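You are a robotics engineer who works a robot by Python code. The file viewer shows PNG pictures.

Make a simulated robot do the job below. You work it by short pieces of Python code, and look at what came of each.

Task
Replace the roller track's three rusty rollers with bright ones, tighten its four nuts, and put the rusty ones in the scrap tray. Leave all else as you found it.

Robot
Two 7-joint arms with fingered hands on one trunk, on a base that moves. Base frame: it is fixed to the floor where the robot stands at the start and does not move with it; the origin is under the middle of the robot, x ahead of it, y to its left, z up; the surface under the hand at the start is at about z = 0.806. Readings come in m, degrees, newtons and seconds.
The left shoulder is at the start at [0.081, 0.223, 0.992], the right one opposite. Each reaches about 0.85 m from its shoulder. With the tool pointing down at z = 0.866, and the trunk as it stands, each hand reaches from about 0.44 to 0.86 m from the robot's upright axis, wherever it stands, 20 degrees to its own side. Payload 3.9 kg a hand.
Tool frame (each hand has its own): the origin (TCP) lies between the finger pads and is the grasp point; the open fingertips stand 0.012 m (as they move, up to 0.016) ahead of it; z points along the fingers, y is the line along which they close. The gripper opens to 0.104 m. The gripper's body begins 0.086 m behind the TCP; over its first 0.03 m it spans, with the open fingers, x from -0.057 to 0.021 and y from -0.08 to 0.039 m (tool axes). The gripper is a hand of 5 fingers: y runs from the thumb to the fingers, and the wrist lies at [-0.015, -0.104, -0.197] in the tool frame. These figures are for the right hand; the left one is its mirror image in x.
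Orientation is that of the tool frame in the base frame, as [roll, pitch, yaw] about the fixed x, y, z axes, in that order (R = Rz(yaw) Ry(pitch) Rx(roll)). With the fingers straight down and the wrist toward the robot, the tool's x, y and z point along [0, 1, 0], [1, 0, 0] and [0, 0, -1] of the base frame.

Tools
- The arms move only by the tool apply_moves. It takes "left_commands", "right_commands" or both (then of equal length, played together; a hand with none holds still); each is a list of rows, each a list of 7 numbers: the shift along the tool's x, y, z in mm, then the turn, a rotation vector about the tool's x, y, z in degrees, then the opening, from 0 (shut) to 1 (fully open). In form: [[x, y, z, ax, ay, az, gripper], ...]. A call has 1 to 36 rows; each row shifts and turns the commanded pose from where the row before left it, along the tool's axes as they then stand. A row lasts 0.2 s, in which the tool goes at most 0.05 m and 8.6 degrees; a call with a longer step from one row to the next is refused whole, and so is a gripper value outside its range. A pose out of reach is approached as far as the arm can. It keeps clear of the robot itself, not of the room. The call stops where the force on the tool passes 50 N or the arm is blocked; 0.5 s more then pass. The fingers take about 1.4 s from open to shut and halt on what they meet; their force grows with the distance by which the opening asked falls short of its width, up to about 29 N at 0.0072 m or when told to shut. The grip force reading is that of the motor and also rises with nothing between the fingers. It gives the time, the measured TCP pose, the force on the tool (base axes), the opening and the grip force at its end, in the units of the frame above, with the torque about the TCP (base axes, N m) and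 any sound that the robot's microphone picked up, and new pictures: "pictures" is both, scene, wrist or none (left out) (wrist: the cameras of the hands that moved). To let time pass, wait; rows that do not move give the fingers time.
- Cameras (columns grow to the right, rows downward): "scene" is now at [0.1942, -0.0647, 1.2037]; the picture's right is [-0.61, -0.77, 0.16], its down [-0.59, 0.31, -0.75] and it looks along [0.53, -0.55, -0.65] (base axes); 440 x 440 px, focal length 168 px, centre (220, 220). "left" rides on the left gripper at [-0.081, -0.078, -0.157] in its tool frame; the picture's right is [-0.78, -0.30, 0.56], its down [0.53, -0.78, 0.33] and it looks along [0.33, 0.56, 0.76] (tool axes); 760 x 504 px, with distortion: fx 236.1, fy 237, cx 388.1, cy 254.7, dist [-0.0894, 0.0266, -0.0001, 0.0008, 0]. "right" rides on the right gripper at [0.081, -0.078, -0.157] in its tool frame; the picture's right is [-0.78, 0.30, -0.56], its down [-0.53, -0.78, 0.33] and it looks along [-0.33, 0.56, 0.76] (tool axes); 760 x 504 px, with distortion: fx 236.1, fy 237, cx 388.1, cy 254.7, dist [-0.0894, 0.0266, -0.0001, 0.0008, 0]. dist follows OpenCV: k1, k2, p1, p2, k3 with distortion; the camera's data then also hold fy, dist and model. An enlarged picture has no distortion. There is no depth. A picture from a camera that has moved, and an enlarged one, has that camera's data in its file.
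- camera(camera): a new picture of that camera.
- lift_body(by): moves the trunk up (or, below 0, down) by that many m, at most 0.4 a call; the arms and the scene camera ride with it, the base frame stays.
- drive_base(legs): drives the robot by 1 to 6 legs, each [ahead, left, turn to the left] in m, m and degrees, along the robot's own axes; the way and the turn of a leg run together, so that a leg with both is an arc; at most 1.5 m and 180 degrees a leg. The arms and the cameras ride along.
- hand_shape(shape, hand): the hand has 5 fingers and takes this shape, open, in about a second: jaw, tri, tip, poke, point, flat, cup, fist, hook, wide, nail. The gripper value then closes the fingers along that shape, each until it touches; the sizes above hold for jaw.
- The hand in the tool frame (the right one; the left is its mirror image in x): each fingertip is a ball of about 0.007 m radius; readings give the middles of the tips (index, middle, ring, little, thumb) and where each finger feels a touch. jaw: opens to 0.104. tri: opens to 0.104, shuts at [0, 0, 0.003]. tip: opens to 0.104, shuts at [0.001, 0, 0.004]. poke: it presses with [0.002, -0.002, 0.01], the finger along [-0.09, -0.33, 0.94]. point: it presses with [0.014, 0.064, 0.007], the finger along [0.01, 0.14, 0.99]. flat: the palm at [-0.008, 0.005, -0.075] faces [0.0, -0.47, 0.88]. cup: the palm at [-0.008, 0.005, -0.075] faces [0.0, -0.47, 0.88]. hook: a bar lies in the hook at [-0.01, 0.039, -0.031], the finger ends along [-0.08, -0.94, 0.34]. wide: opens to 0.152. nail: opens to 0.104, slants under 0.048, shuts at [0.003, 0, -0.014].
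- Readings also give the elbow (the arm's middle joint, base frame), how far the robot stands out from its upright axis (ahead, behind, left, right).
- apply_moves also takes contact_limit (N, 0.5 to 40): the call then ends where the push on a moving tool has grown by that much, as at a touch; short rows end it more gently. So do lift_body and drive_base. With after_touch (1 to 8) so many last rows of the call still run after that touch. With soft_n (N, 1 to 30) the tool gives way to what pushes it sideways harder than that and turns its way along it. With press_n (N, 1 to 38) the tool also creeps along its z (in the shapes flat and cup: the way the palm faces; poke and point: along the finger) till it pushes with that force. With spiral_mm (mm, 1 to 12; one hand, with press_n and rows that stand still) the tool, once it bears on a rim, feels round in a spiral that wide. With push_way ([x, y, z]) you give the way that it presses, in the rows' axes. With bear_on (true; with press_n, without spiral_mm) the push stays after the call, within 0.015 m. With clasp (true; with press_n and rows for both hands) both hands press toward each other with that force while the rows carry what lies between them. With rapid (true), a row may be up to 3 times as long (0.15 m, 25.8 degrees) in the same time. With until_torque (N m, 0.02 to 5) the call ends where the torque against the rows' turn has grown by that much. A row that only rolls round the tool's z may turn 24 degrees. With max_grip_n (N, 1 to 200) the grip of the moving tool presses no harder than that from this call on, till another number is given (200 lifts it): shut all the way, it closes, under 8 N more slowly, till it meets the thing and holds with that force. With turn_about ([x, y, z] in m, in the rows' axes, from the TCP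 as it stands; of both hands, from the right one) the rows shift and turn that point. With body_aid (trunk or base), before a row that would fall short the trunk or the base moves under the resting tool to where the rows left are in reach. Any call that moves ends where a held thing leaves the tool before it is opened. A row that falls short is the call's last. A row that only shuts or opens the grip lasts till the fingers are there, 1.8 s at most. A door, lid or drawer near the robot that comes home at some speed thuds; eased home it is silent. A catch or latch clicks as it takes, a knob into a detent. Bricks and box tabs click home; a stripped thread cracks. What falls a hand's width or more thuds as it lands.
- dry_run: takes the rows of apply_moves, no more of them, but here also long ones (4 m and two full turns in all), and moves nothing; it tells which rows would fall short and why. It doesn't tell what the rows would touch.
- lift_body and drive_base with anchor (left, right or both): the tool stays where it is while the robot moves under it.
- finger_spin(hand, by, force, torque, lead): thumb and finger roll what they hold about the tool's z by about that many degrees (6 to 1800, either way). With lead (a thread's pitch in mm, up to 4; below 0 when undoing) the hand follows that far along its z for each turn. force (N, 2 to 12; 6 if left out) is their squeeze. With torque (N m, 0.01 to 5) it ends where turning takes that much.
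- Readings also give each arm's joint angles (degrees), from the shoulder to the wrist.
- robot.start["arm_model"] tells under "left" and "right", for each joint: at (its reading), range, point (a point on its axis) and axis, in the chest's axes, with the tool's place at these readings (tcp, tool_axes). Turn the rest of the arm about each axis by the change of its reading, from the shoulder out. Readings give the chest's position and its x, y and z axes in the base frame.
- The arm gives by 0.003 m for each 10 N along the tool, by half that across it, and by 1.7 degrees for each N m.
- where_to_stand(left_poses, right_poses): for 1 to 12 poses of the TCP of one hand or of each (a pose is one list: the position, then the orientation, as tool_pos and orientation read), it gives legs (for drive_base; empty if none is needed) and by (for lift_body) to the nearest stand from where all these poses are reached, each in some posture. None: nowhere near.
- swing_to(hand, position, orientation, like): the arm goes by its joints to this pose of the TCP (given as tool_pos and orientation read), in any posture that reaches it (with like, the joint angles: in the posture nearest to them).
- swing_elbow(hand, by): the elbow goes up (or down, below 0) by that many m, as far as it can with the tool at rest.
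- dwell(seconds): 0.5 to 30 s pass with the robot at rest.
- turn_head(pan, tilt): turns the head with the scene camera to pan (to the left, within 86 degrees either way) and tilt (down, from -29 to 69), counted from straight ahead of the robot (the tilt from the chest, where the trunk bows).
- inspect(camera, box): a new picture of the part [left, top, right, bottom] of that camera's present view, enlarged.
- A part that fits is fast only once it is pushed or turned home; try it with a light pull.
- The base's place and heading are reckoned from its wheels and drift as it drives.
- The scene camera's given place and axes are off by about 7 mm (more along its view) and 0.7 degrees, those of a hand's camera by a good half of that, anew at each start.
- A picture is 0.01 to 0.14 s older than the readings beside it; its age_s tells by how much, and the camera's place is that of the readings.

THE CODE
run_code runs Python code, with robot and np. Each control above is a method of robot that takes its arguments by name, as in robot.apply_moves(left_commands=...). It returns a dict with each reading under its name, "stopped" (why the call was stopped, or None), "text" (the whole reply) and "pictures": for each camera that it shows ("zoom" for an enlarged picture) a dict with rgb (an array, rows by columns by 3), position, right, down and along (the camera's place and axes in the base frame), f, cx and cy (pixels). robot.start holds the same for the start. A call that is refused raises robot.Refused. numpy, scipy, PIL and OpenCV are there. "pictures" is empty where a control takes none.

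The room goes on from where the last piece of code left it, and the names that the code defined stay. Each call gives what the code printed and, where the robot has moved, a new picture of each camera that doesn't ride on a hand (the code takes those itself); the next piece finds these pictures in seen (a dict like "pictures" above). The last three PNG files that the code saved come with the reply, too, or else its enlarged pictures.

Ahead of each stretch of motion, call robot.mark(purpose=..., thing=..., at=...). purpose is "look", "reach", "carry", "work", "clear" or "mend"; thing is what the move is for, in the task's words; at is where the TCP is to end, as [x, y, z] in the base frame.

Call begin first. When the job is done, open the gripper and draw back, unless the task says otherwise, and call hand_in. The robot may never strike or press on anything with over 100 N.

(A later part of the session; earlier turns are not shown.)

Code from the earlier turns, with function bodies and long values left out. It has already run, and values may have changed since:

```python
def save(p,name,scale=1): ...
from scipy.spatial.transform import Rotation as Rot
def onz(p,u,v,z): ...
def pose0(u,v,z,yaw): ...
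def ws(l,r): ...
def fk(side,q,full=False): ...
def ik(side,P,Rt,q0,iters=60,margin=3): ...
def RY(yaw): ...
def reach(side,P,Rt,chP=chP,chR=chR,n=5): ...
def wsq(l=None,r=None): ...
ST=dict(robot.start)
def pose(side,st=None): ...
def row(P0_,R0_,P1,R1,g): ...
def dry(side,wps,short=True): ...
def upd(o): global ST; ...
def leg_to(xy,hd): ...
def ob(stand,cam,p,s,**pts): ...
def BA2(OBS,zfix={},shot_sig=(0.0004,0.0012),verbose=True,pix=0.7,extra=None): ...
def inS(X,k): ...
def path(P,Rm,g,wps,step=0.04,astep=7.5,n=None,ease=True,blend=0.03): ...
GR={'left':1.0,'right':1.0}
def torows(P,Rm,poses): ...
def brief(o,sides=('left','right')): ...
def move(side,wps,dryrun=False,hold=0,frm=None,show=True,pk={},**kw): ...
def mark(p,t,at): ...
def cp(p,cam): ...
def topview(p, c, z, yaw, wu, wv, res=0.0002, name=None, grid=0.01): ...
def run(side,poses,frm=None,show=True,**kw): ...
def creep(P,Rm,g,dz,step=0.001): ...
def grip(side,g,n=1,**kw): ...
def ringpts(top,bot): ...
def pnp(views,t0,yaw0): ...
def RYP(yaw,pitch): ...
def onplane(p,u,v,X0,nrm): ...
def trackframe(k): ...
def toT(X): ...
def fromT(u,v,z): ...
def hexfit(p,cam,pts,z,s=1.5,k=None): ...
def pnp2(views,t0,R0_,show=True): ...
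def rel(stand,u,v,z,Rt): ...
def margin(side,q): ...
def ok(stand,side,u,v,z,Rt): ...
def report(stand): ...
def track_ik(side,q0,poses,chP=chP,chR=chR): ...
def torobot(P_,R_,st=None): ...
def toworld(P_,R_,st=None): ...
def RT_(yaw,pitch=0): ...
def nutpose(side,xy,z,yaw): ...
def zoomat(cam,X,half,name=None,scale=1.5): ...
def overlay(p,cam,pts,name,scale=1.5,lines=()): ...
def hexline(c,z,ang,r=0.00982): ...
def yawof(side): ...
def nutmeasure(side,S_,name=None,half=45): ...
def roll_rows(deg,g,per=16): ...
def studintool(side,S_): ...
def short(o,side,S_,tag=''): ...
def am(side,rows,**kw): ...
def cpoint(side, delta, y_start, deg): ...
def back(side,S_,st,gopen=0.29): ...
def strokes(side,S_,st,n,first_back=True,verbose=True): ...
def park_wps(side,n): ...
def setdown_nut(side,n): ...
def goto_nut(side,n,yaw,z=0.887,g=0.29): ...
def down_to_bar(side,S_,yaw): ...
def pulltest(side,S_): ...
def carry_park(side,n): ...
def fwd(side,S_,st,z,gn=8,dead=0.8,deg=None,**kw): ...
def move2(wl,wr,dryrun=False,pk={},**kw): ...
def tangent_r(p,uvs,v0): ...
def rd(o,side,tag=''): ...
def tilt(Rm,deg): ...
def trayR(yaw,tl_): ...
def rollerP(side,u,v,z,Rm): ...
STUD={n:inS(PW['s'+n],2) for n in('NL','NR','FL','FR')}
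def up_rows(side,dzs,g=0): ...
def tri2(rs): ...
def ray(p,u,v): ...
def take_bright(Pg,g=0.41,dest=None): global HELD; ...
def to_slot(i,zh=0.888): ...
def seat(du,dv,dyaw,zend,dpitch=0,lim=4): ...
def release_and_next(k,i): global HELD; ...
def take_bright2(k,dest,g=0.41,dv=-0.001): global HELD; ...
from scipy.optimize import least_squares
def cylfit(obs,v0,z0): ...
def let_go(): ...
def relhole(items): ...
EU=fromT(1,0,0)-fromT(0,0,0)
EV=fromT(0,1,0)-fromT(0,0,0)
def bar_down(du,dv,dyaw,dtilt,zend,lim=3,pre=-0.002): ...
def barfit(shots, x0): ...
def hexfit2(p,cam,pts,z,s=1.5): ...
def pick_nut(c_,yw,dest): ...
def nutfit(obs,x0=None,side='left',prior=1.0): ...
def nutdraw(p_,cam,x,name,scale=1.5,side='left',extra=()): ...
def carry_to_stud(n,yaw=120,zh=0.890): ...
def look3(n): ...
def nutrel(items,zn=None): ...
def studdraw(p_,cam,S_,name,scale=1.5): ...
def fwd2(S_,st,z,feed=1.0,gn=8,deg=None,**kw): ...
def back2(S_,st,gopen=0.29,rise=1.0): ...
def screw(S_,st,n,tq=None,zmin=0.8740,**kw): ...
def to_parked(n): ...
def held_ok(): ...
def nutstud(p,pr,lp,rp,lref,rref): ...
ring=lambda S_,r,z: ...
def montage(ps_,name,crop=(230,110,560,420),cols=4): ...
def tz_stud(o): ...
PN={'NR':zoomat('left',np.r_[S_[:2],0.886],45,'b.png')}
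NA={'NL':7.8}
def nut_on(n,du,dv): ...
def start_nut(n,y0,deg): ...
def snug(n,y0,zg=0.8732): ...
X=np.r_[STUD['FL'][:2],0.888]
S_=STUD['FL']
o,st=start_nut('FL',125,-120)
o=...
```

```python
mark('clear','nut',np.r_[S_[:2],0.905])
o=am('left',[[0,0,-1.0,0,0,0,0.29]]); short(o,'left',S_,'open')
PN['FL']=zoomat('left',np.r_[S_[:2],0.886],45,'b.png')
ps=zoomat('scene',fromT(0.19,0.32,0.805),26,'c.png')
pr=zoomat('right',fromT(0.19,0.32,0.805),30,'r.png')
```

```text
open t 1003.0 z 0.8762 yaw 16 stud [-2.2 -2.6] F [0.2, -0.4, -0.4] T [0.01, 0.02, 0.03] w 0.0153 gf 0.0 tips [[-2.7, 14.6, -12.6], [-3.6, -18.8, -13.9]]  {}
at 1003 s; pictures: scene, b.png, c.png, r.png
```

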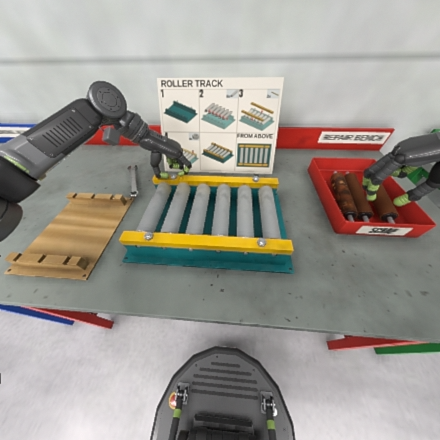

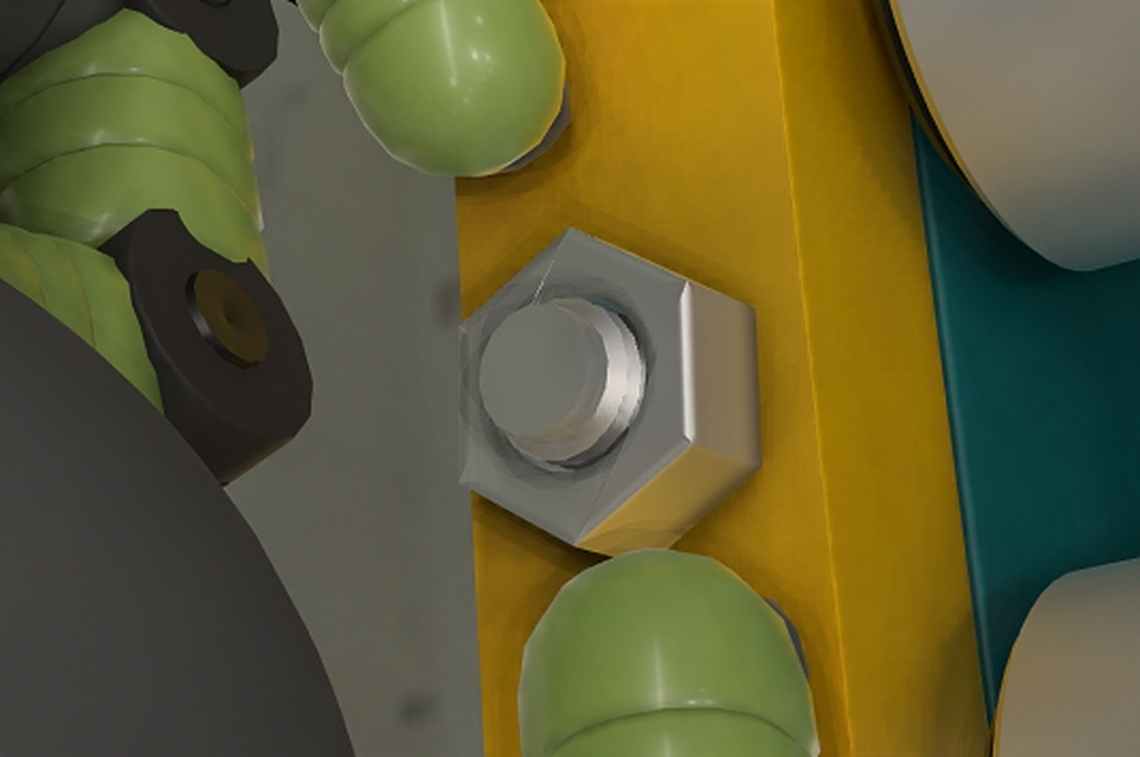

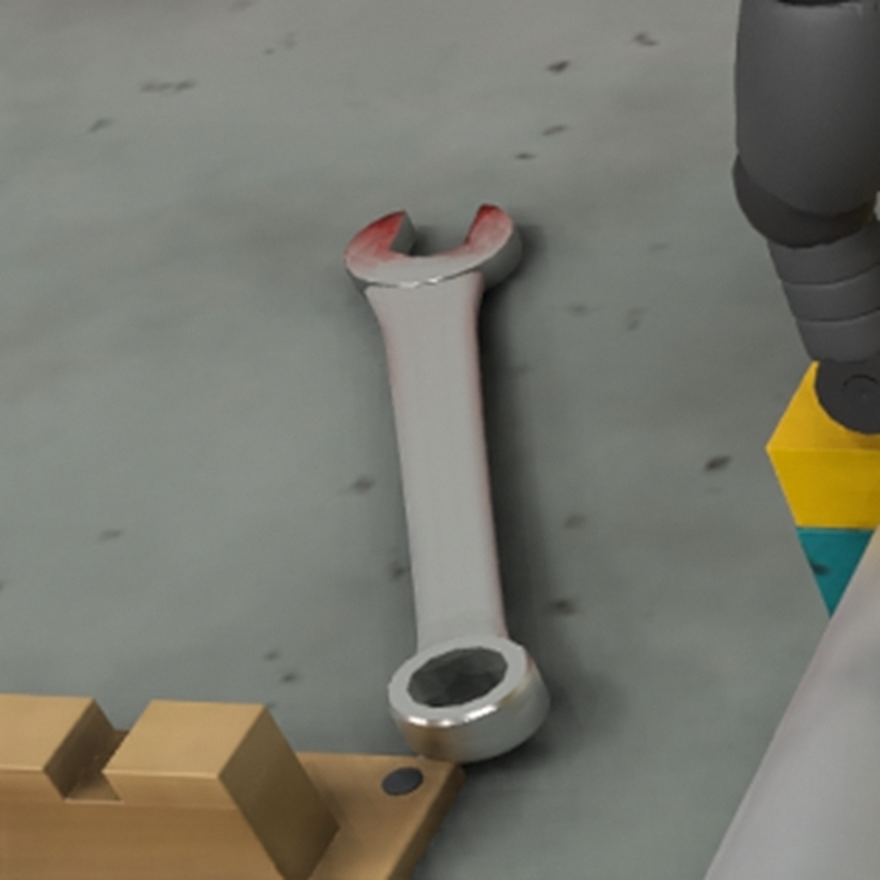

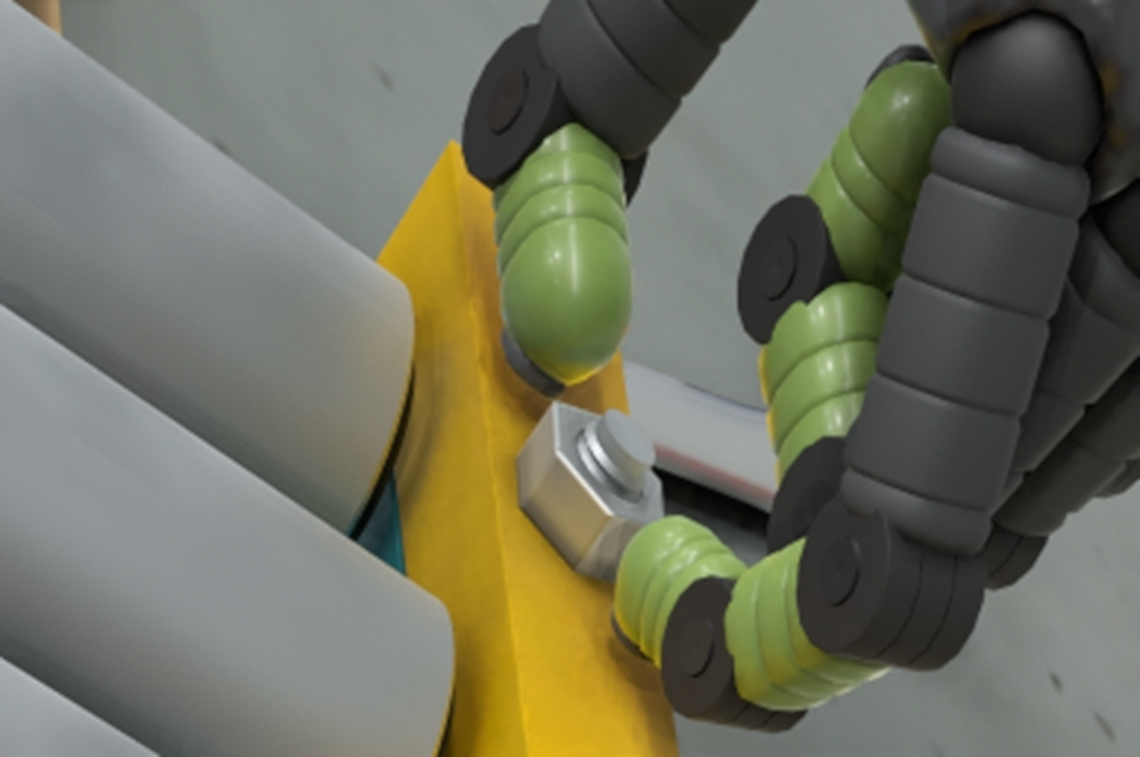

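```python
c_,r_,a_=hexfit2(PN['FL'],'left',[(572,228),(691,282),(693,441),(577,545),(460,484),(458,328)],0.886); NA['FL']=a_; print(NA,r_,toT(c_))
cs=cp(ps,'scene')
ring_=onz(cs,459/2,677/2,0.811); print('ring',toT(ring_))
for nm,(u,v,z) in dict(tipL=(404,211,0.8065),tipR=(484,204,0.8065),plate=(462,763,0.805),plate2=(310,753,0.805),sh1=(417,640,0.808),sh2=(508,632,0.808),sh3=(385,340,0.8062),sh4=(480,335,0.8062),rail=(264,704,0.837),rail2=(220,776,0.837)).items(): print(nm,toT(onz(cs,u/2,v/2,z)))
Ry=RT_(25)
print(dry('left',[(fromT(0.11,0.124,0.92),RT_(16)),(fromT(0.107,0.279,0.90),Ry),(fromT(0.107,0.279,0.81),Ry),(fromT(0.13,0.29,0.92),Ry),(fromT(0.14,0.295,1.0),Ry),(fromT(0.10,0.29,1.06),Ry),(fromT(-0.12,0.33,1.06),RT_(10)),(fromT(-0.12,0.33,1.0),RT_(10)),(fromT(0.0,0.35,0.96),RT_(10)),(fromT(0.06,0.36,0.845),RT_(10))])[:400])
```

```text
{'NL': 7.8, 'NR': np.float64(20.728502177152933), 'FR': np.float64(29.959501409559024), 'FL': np.float64(26.458274579111944)} 9.707012285109887 [0.1093 0.1242 0.886 ]
ring [0.1071 0.2782 0.811 ]
tipL [0.2777 0.3653 0.8065]
tipR [0.2817 0.3467 0.8065]
plate [0.0885 0.2724 0.805 ]
plate2 [0.0896 0.3045 0.805 ]
sh1 [0.1211 0.2944 0.808 ]
sh2 [0.1246 0.2763 0.808 ]
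sh3 [0.2259 0.3477 0.8062]
sh4 [0.229  0.3261 0.8062]
rail [0.0692 0.2892 0.837 ]
rail2 [0.0497 0.2885 0.837 ]
every row is in reach
left fingertips at the last pose, as now bent (base frame): [[0.588, -0.24, 0.858], [0.599, -0.215, 0.9], [0.615, -0.213, 0.908], [0.627, -0.21, 0.913], [0.586, -0.196, 0.86]]
at 1003 s; pictures: scene
```

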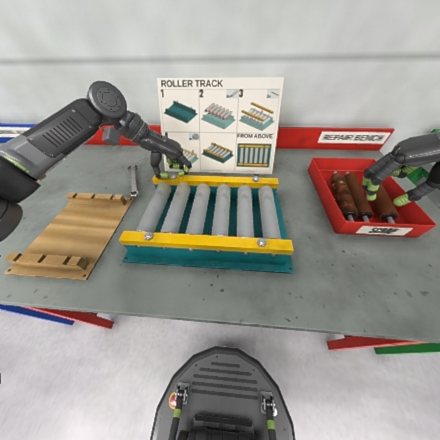

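```python
PH=26.3; Ry=RT_(PH); ax0=EU*np.cos(np.radians(PH))+EV*np.sin(np.radians(PH))
RING=fromT(0.1071,0.2785,0.811)
P,Rm=pose('left')
mark('reach','spanner',RING)
o=move('left',[(P+[0,0,0.04],Rm,0.29),(fromT(0.108,0.22,0.93),RT_(22),0.29)],pk=dict(blend=0.02),show=False)
o=upd(robot.hand_shape(shape='tip',hand='left')); GR['left']=1.0
Ph=np.r_[RING[:2],0.845]+ax0*0.002
poses=path(*pose('left'),1.0,[(np.r_[Ph[:2],0.905],Ry,0.40),(Ph+[0,0,0.02],Ry,0.34)],step=0.02,blend=0.02)+[(Ph+[0,0,d],Ry,0.34) for d in(0.013,0.006,0.002,0,0)]
o=run('left',poses,show=False); rd(o,'left')
p=zoomat('left',RING,70,'a.png'); pl=robot.camera(camera='left')['pictures']['left']; save(pl,'l.png',1.5)
```

```text
t 1009.2 T [0.1089 0.28   0.8461] rpy [-179.9, -0.2, 18.3] F [0.0, 0.2, 0.3] Tq [0.01, 0.02, -0.02] w 0.0357 gf 0.0 
    tips [[-0.9, 23.9, 3.7], [9.2, -4.3, -47.0], [-0.7, -26.3, 2.9]] touch None  {}
at 1009 s; pictures: scene, a.png, l.png
```

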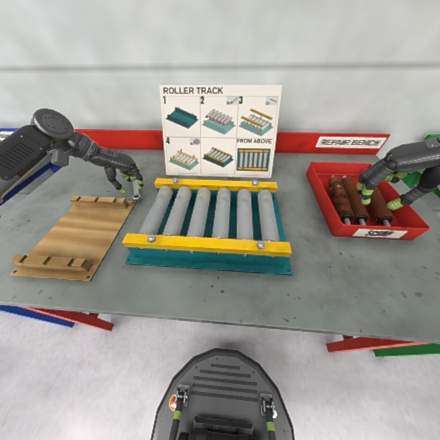

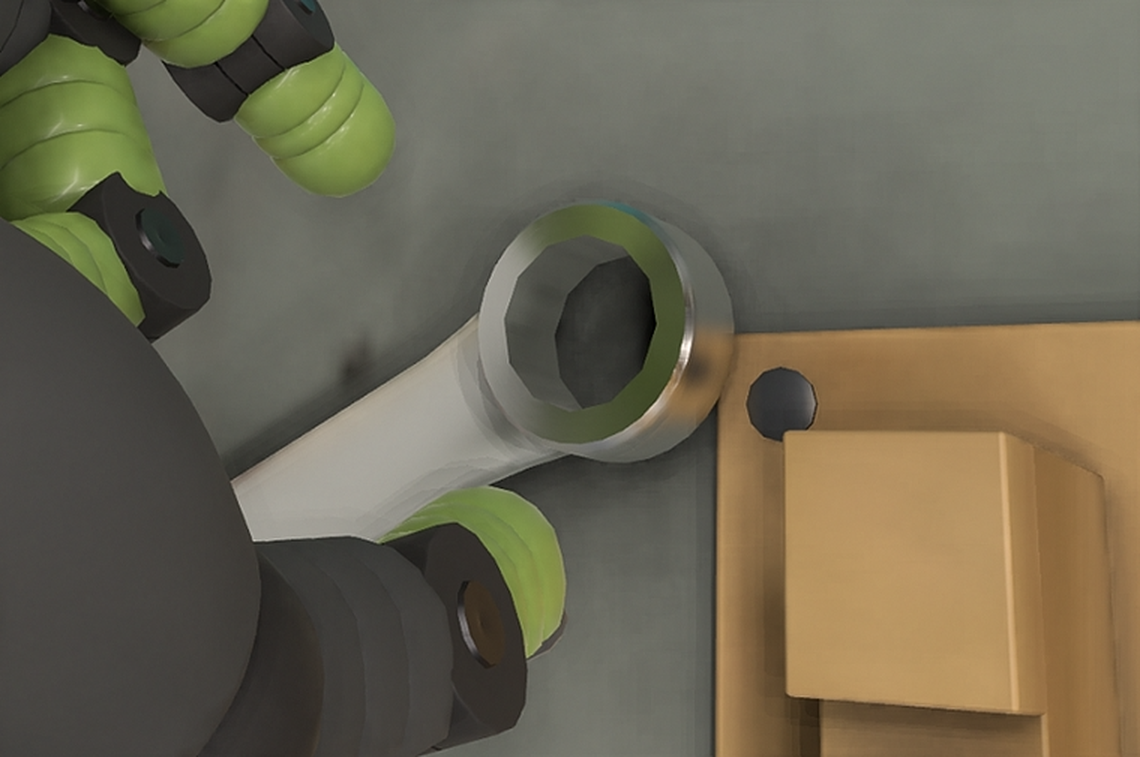

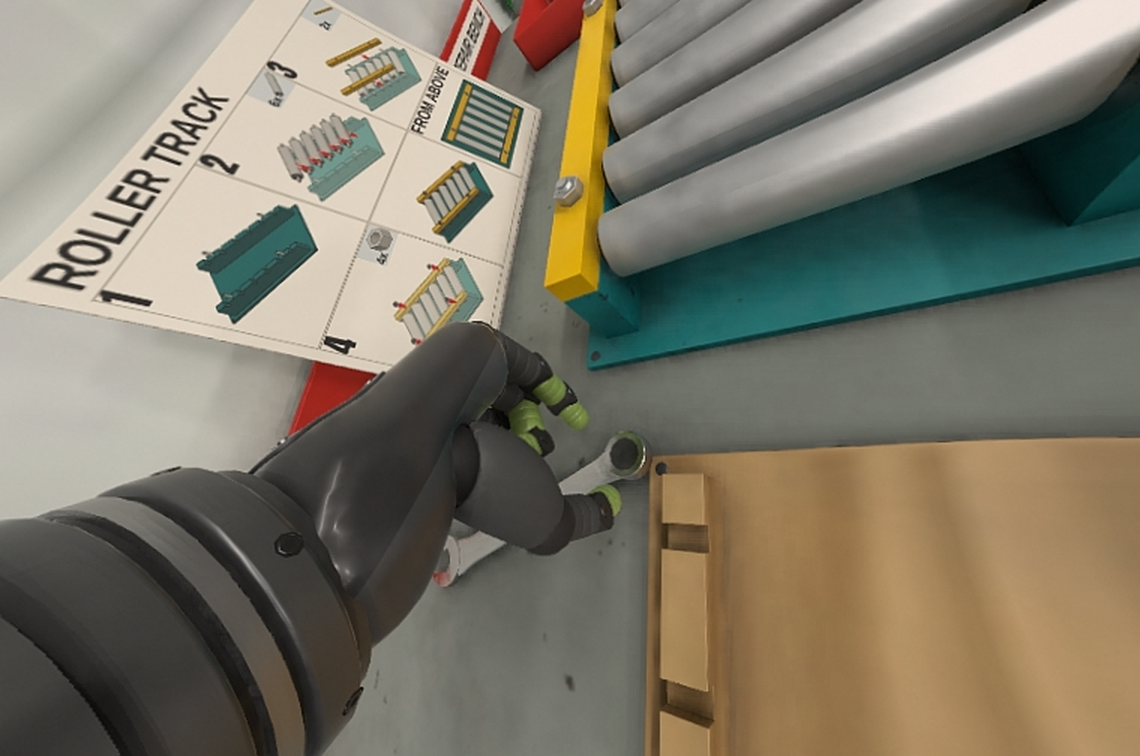

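```python
c=cp(p,'left'); RG=onz(c,581/1.5,323/1.5,0.811); print('ring',toT(RG),'plate edge',toT(onz(c,719/1.5,600/1.5,0.805)),'OD',np.linalg.norm(onz(c,479/1.5,330/1.5,0.8105)-onz(c,690/1.5,320/1.5,0.8105)))
Ct=RG+ax0*0.0012
Pg=np.r_[(Ct-Ry@np.array([-0.0008,-0.0012,0]))[:2],0.816]
print('thumb at',toT(Pg+Ry@[-0.0007,-0.025,0.003]))
poses=path(*pose('left'),0.34,[(Pg,Ry,0.325)],step=0.006,ease=False)+creep(Pg,Ry,0.325,-0.009,0.0012)
o=run('left',poses,contact_limit=2.5,show=False); rd(o,'left','down')
p=zoomat('left',RING,55,'a.png')
```

```text
ring [0.105 0.273 0.811] plate edge [0.0906 0.302  0.805 ] OD 0.0272187407751575
thumb at [0.0957 0.2949 0.813 ]
down t 1012.2 T [0.108  0.2732 0.8119] rpy [-180.0, -0.3, 18.3] F [1.0, -0.7, 0.7] Tq [-0.04, 0.0, 0.01] w 0.0349 gf 0.1 
    tips [[-0.9, 23.9, 3.7], [9.2, -4.3, -47.0], [0.2, -24.1, 3.1]] touch [[-0.0031, 0.0259, 0.0119], None, None, None, [-0.0048, -0.0258, 0.0054]] stopped in row 12 (left hand): the force on the tool changed by as much as was asked; the  {}
at 1012 s; pictures: scene, a.png
```

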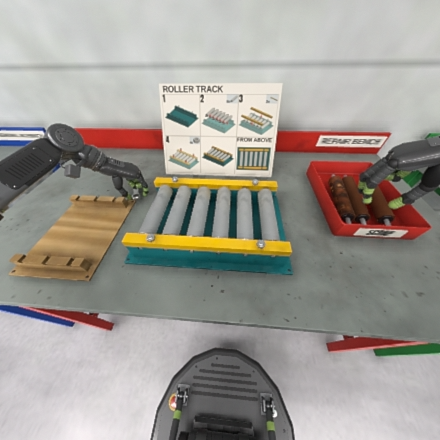

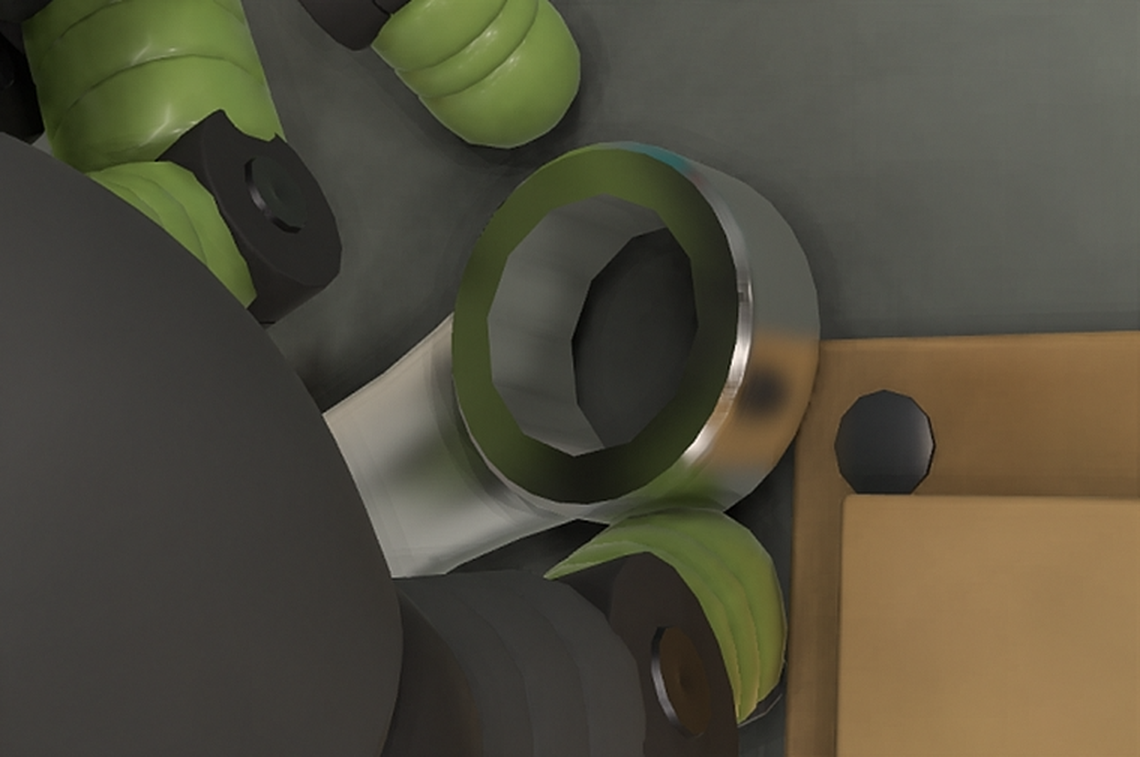

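```python
P,Rm=pose('left'); RG=onz(cp(p,'left'),593/1.5,324/1.5,0.811); print('ring in tool',(Rm.T@(RG-P)*1000).round(1))
o=am('left',[[0,0,0.3,0,0,0,0.0]],max_grip_n=8); rd(o,'left','shut')
mark('carry','spanner',fromT(0.062,0.352,0.846))
P,Rm=pose('left')
o=run('left',[(P+[0,0,z]+ax0*(0.19-np.sqrt(0.19**2-z*z)),Rm,0) for z in(0.003,0.009,0.018,0.026,0.03)],show=False); rd(o,'left','up')
p=zoomat('left',pose('left')[0],55,'a.png'); ps=zoomat('scene',fromT(0.19,0.32,0.82),30,'c.png')
```

```text
ring in tool [-2.  -2.6  0.9]
shut t 1013.8 T [0.108  0.2727 0.8121] rpy [179.9, -0.2, 18.4] F [0.9, -0.1, 1.7] Tq [-0.06, -0.07, 0.03] w 0.0192 gf 8.0 
    tips [[0.1, 16.5, 3.9], [9.2, -4.0, -53.7], [0.5, -17.7, 3.4]] touch [[-0.0008, 0.0135, 0.0066], None, None, None, [-0.0004, -0.012, 0.003]]  {}
up t 1015.2 T [0.1088 0.2739 0.8417] rpy [-179.9, -0.1, 18.5] F [0.8, -0.3, -1.2] Tq [-0.02, 0.05, 0.02] w 0.0188 gf 7.8 
    tips [[0.1, 16.5, 3.9], [8.9, -2.6, -58.3], [0.5, -17.7, 3.4]] touch [[-0.0014, 0.0124, 0.0044], None, None, None, [0.0002, -0.0124, 0.0035]]  {}
at 1015 s; pictures: scene, a.png, c.png
```

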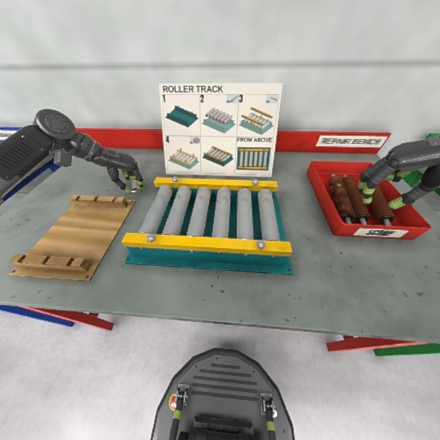

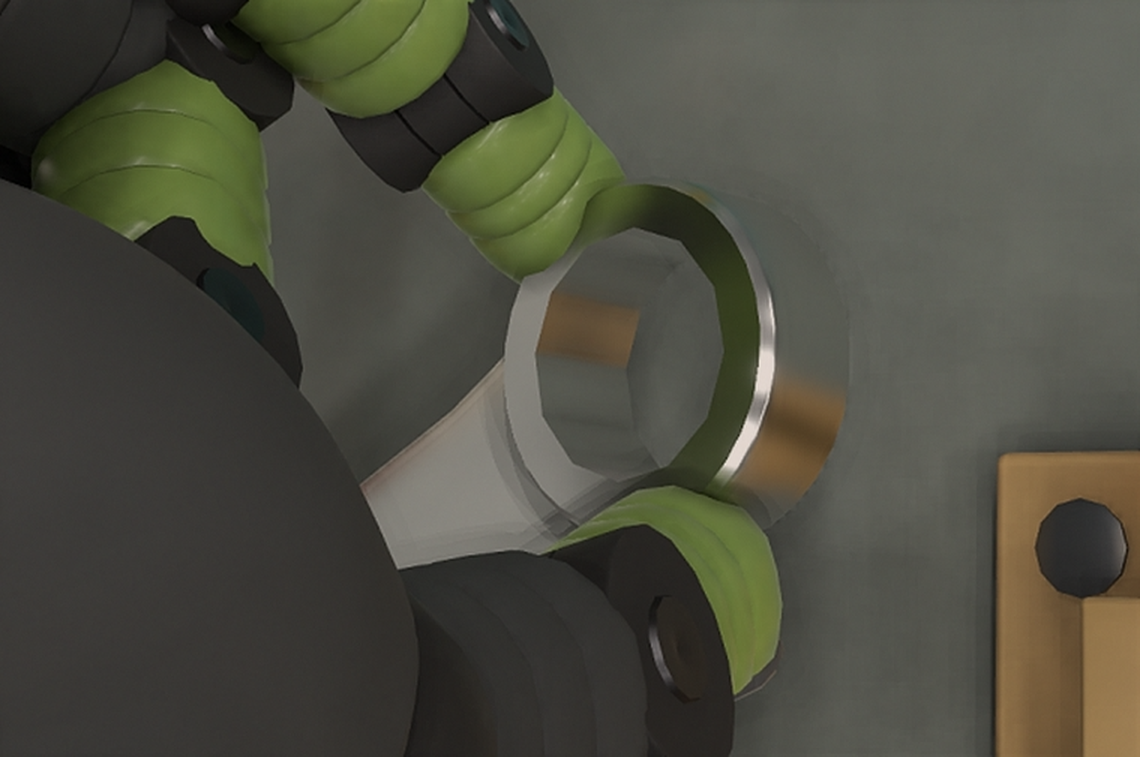

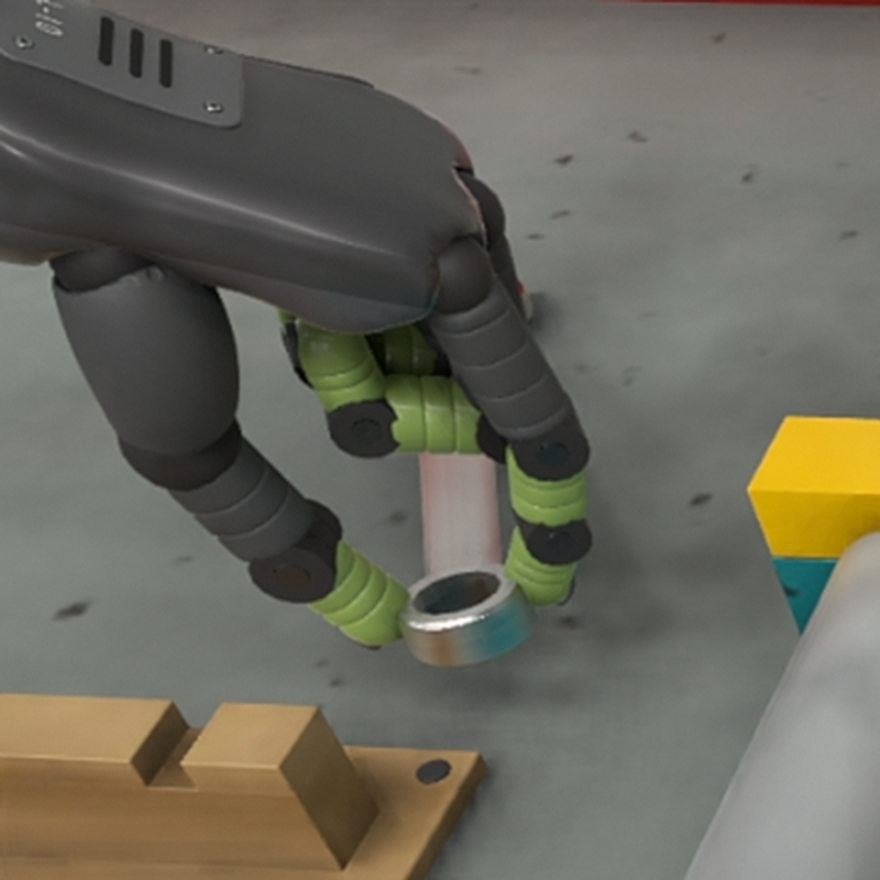

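```python
P,Rm=pose('left'); c=cp(p,'left'); cs=cp(ps,'scene')
for dz in(-0.002,-0.001,0,0.001,0.002):
    X1=onz(c,630/1.5,355/1.5,P[2]+dz); X2=onz(cs,460/2,593/2,P[2]+dz); print(dz,(Rm.T@(X1-P)*1000).round(1),(Rm.T@(X2-P)*1000).round(1))
pts=[(634,228),(683,242),(716,288),(723,349),(709,412),(662,466),(614,483),(568,463),(541,416),(537,352),(549,293),(587,243)]
def circfit(p_,cam,pts,r,s=1.5,X0=None):
    c=cp(p_,cam); rs=[ray(c,u/s,v/s) for u,v in pts]
    def res(x):
        n=Rot.from_rotvec([x[3],x[4],0]).apply([0,0,1]); return [np.linalg.norm(o_+d*((x[:3]-o_)@n)/(d@n)-x[:3])-r for o_,d in rs]
    s_=least_squares(lambda x:np.array(res(x))*1000,np.r_[X0,0,0],x_scale=[.001]*3+[.05]*2); return s_.x[:3],Rot.from_rotvec([s_.x[3],s_.x[4],0]).apply([0,0,1]),np.sqrt(np.mean(s_.fun**2))
C_,n_,e_=circfit(p,'left',pts,0.00982,X0=P); print('top centre tool',(Rm.T@(C_-P)*1000).round(1),'normal tool',(Rm.T@n_).round(3),e_)
```

```text
-0.002 [-4.3 -0.7  2. ] [-4.4  1.4  2. ]
-0.001 [-4.8 -1.1  1. ] [-5.9  1.7  1. ]
0 [-5.3 -1.6 -0. ] [-7.3  2.  -0. ]
0.001 [-5.8 -2.1 -1. ] [-8.8  2.3 -1. ]
0.002 [-6.3 -2.6 -2. ] [-10.2   2.6  -2. ]
top centre tool [-4.6 -0.8  0.9] normal tool [ 0.165  0.025 -0.986] 0.1381983719834166
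at 1015 s; pictures: none, as the robot has not moved
```

```python
P,Rm=pose('left')
wps=[(P+ax0*0.02+[0,0,0.07],Ry,0),(P+ax0*0.04+[0,0,0.135],Ry,0)]
o=move('left',wps,pk=dict(step=0.016,blend=0.04),show=False); rd(o,'left')
p=zoomat('left',pose('left')[0]+[0,0,-0.01],70,'a.png'); ps=zoomat('scene',fromT(0.17,0.31,0.88),45,'c.png'); pr=zoomat('right',fromT(0.17,0.31,0.88),70,'r.png')
```

```text
t 1017.8 T [0.1456 0.2913 0.976 ] rpy [180.0, -0.1, 18.4] F [0.7, 0.8, -0.3] Tq [-0.03, -0.01, 0.0] w 0.0184 gf 7.9 
    tips [[0.1, 16.5, 3.9], [9.4, -2.3, -59.0], [-1.6, -17.8, 3.0]] touch [[0.0011, 0.0121, 0.0034], None, None, None, [-0.0016, -0.012, 0.0024]]  {}
at 1018 s; pictures: scene, a.png, c.png, r.png
```

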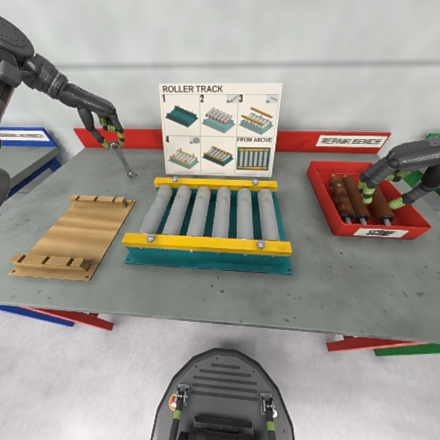

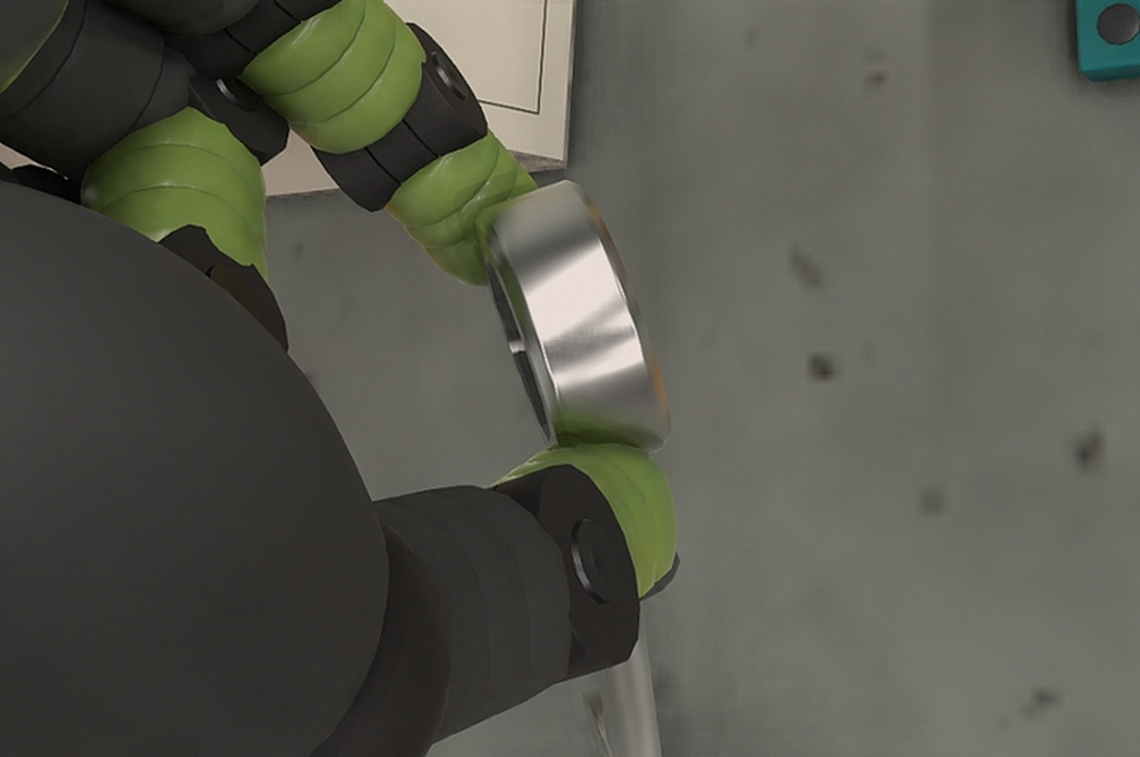

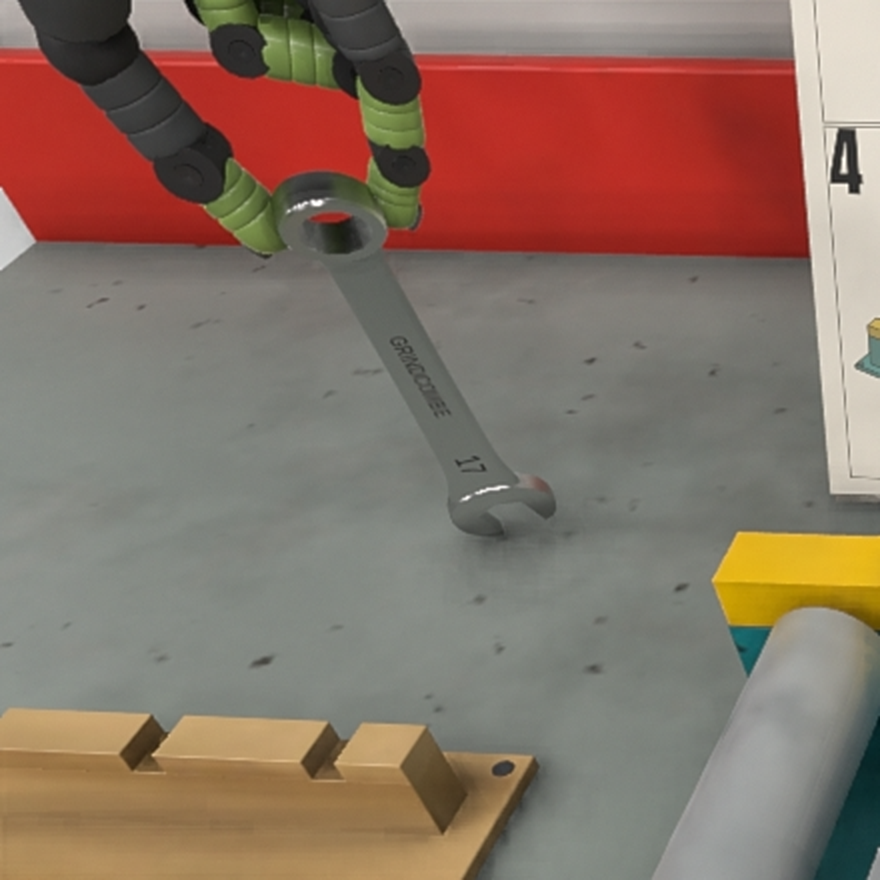

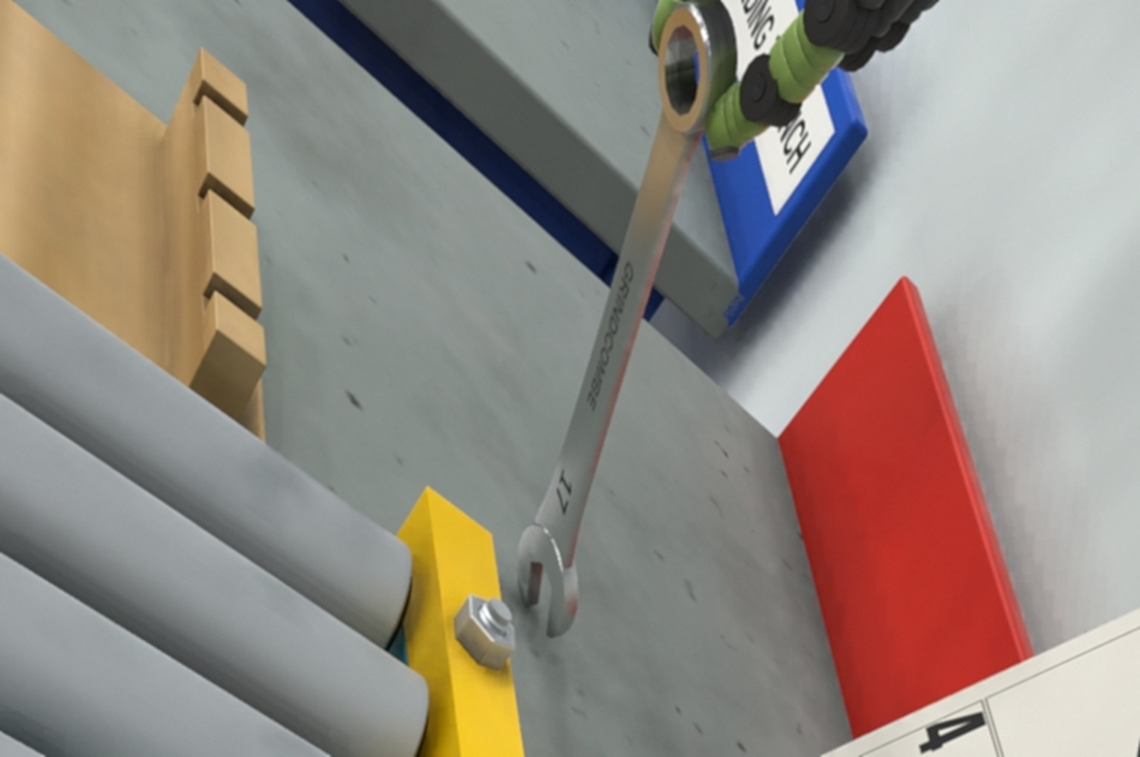

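```python
P,Rm=pose('left'); R8=RT_(8)
wps=[(P+[0,0,0.045],Ry,0),(fromT(0.125,0.297,1.052),RT_(24),0),(fromT(-0.06,0.32,1.052),RT_(12),0),(fromT(-0.122,0.326,1.025),R8,0),(fromT(-0.125,0.326,1.008),R8,0)]
move('left',wps,pk=dict(step=0.016,blend=0.03),dryrun=True)
o=move('left',wps,pk=dict(step=0.016,blend=0.03),show=False,hold=3); rd(o,'left')
p=zoomat('left',pose('left')[0]+[0,0,-0.03],90,'a.png'); ps=zoomat('scene',fromT(-0.11,0.33,0.89),70,'c.png'); pr=zoomat('right',fromT(-0.11,0.33,0.89),80,'r.png')
```

```text
24 rows: left hand would fall short: row 3, 4 (row 3: the arm is stretched; short by 0.006 m and 0.0 degrees; another posture of the arm reaches the last pose; with body_aid the robot looks for a place from which the rows are in reach)
left fingertips at the last pose, as now bent (base frame): [[0.4, -0.247, 1.004], [0.409, -0.228, 1.067], [0.425, -0.225, 1.074], [0.437, -0.225, 1.079], [0.399, -0.212, 1.005]]
 t 1019.8 T [0.1428 0.2916 1.0074] rpy [180.0, 0.0, 18.9] F [-0.2, 1.0, -0.9] Tq [-0.02, 0.06, -0.03] w 0.0182 gf 7.9 
    tips [[0.1, 16.5, 3.9], [9.4, -2.3, -59.0], [-1.3, -17.1, 3.0]] touch [[-0.0013, 0.0113, 0.0038], None, None, None, [-0.0018, -0.0124, 0.004]]  {'left hand out of reach, approached as far as the arm can': 'row 4 (row 4: joint 4 at its end (1 is at the shoulder); short by 0.016 m and 0.0 degrees)'}
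at 1020 s; pictures: scene, a.png, c.png, r.png
```

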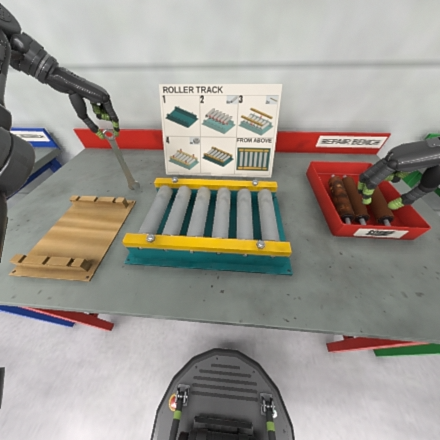

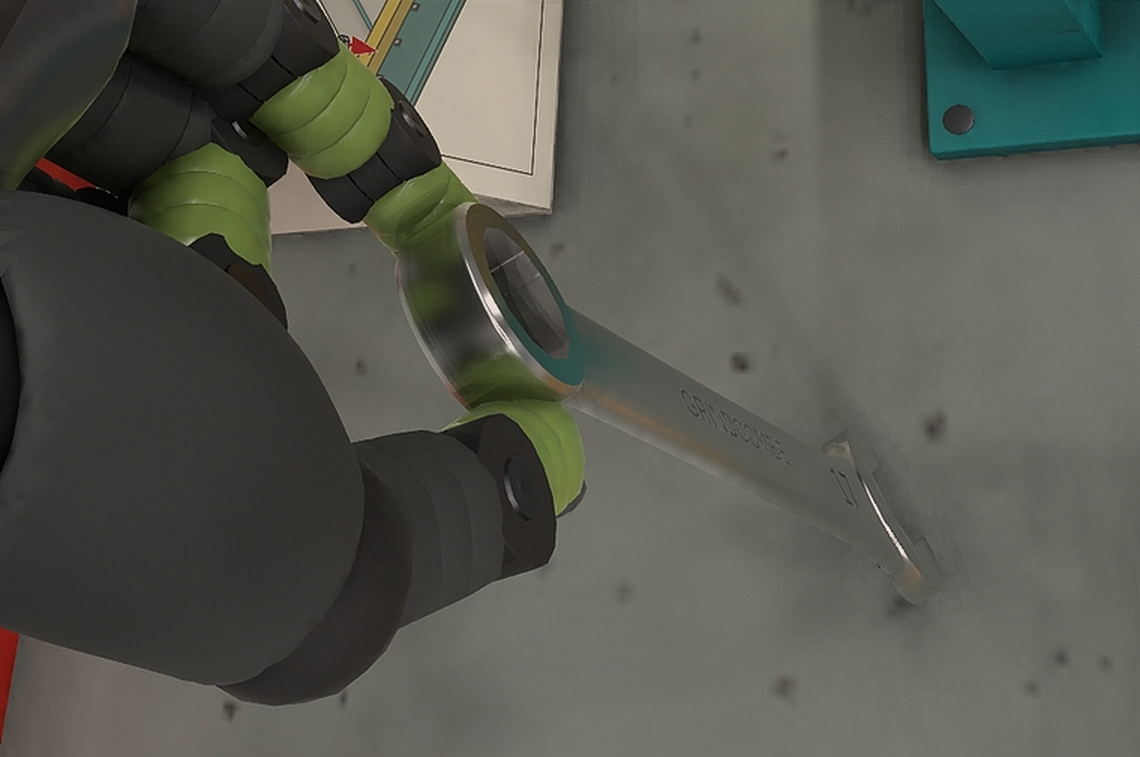

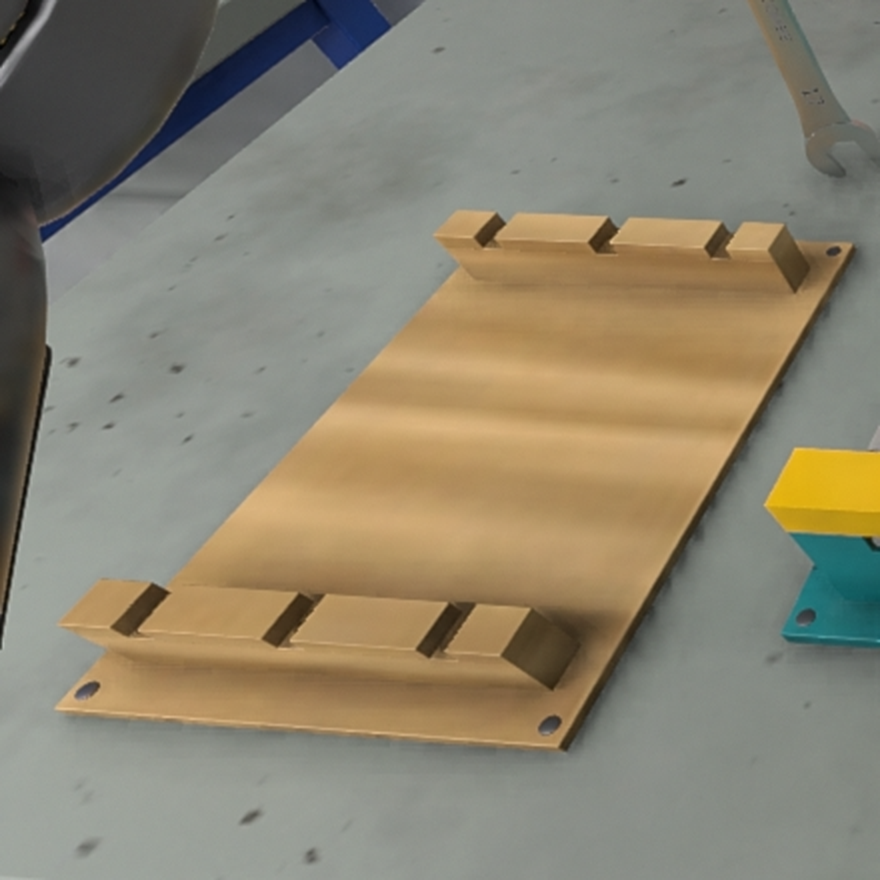

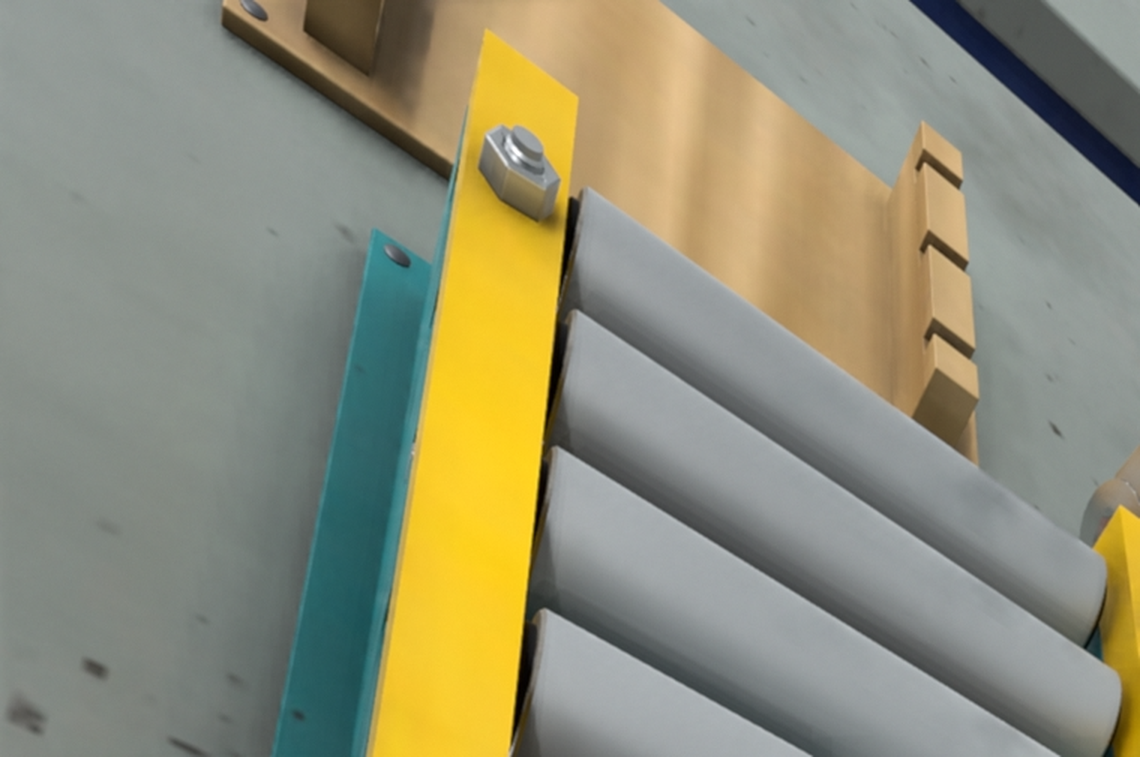

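```python
import inspect as _i
print(toT(pose('left')[0]), yawof('left'))
print(ST.keys() if hasattr(ST,'keys') else ST)
```

```text
[0.1428 0.2916 1.0074] 26.636857087175514
dict_keys(['stopped', 'text', 'clock', 'left_tool_pos', 'left_orientation', 'left_contact_force', 'left_torque', 'left_grip_width', 'left_grip_force', 'left_shape', 'left_fingertips', 'left_joint angles', 'left_elbow', 'right_tool_pos', 'right_orientation', 'right_contact_force', 'right_torque', 'right_grip_width', 'right_grip_force', 'right_shape', 'right_fingertips', 'right_joint angles', 'right_elbow', 'trunk travel left (down, up)', 'robot x, y, heading', 'stands out', 'chest position', 'chest axes', 'head pan, tilt', 'pictures', 'arm_model', "left joints allow a turn about the tool's z of", 'left_touch', 'stopped in row 18 (left hand)', 'left_mean force', 'right_mean force', 'stopped in row 17 (left hand)', 'stopped in row 8 (left hand)', 'stopped in row 9 (left hand)', 'fingers rolled', 'strokes', 'stopped in row 10 (left hand)', "right joints allow a turn about the tool's z of", 'right_touch', 'stopped in row 9 (right hand)', 'stopped in row 12 (right hand)', 'stopped in row 7 (right hand)', 'stopped in row 8 (right hand)', 'stopped in row 12 (left hand)', 'stopped in row 7 (left hand)', 'stopped in row 17 (right hand)', 'stopped in row 11 (left hand)', 'stopped in row 4 (left hand)', 'stopped in row 13 (left hand)', 'stopped in row 14 (left hand)', 'left hand out of reach, approached as far as the arm can'])
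at 1020 s; pictures: none, as the robot has not moved
```

```python
p=robot.camera(camera='scene')['pictures']['scene']; save(p,'s.png',2)
p=robot.camera(camera='left')['pictures']['left']; save(p,'l.png',1.5)
P,Rm=pose('left')
print(ST['left_joint angles'],ST['trunk travel left (down, up)'],ST['chest position'])
print(dry('left',[(fromT(0.115,0.29,1.03),RT_(24)),(fromT(0.09,0.29,1.055),RT_(22)),(fromT(-0.03,0.32,1.055),RT_(12)),(fromT(-0.125,0.326,1.02),R8),(fromT(-0.125,0.326,0.996),R8)]))
q=zoomat('right',P-[0,0,0.1],90,'r.png')
```

```text
[125.6, 22.1, -78.0, 1.4, 108.3, -103.2, -74.3] [-0.125, 0.266] [0.0017, -0.5678, 1.0021]
every row is in reach
left fingertips at the last pose, as now bent (base frame): [[0.4, -0.247, 0.991], [0.409, -0.227, 1.054], [0.425, -0.224, 1.061], [0.437, -0.224, 1.066], [0.399, -0.213, 0.992]]
at 1020 s; pictures: scene, s.png, l.png, r.png
```

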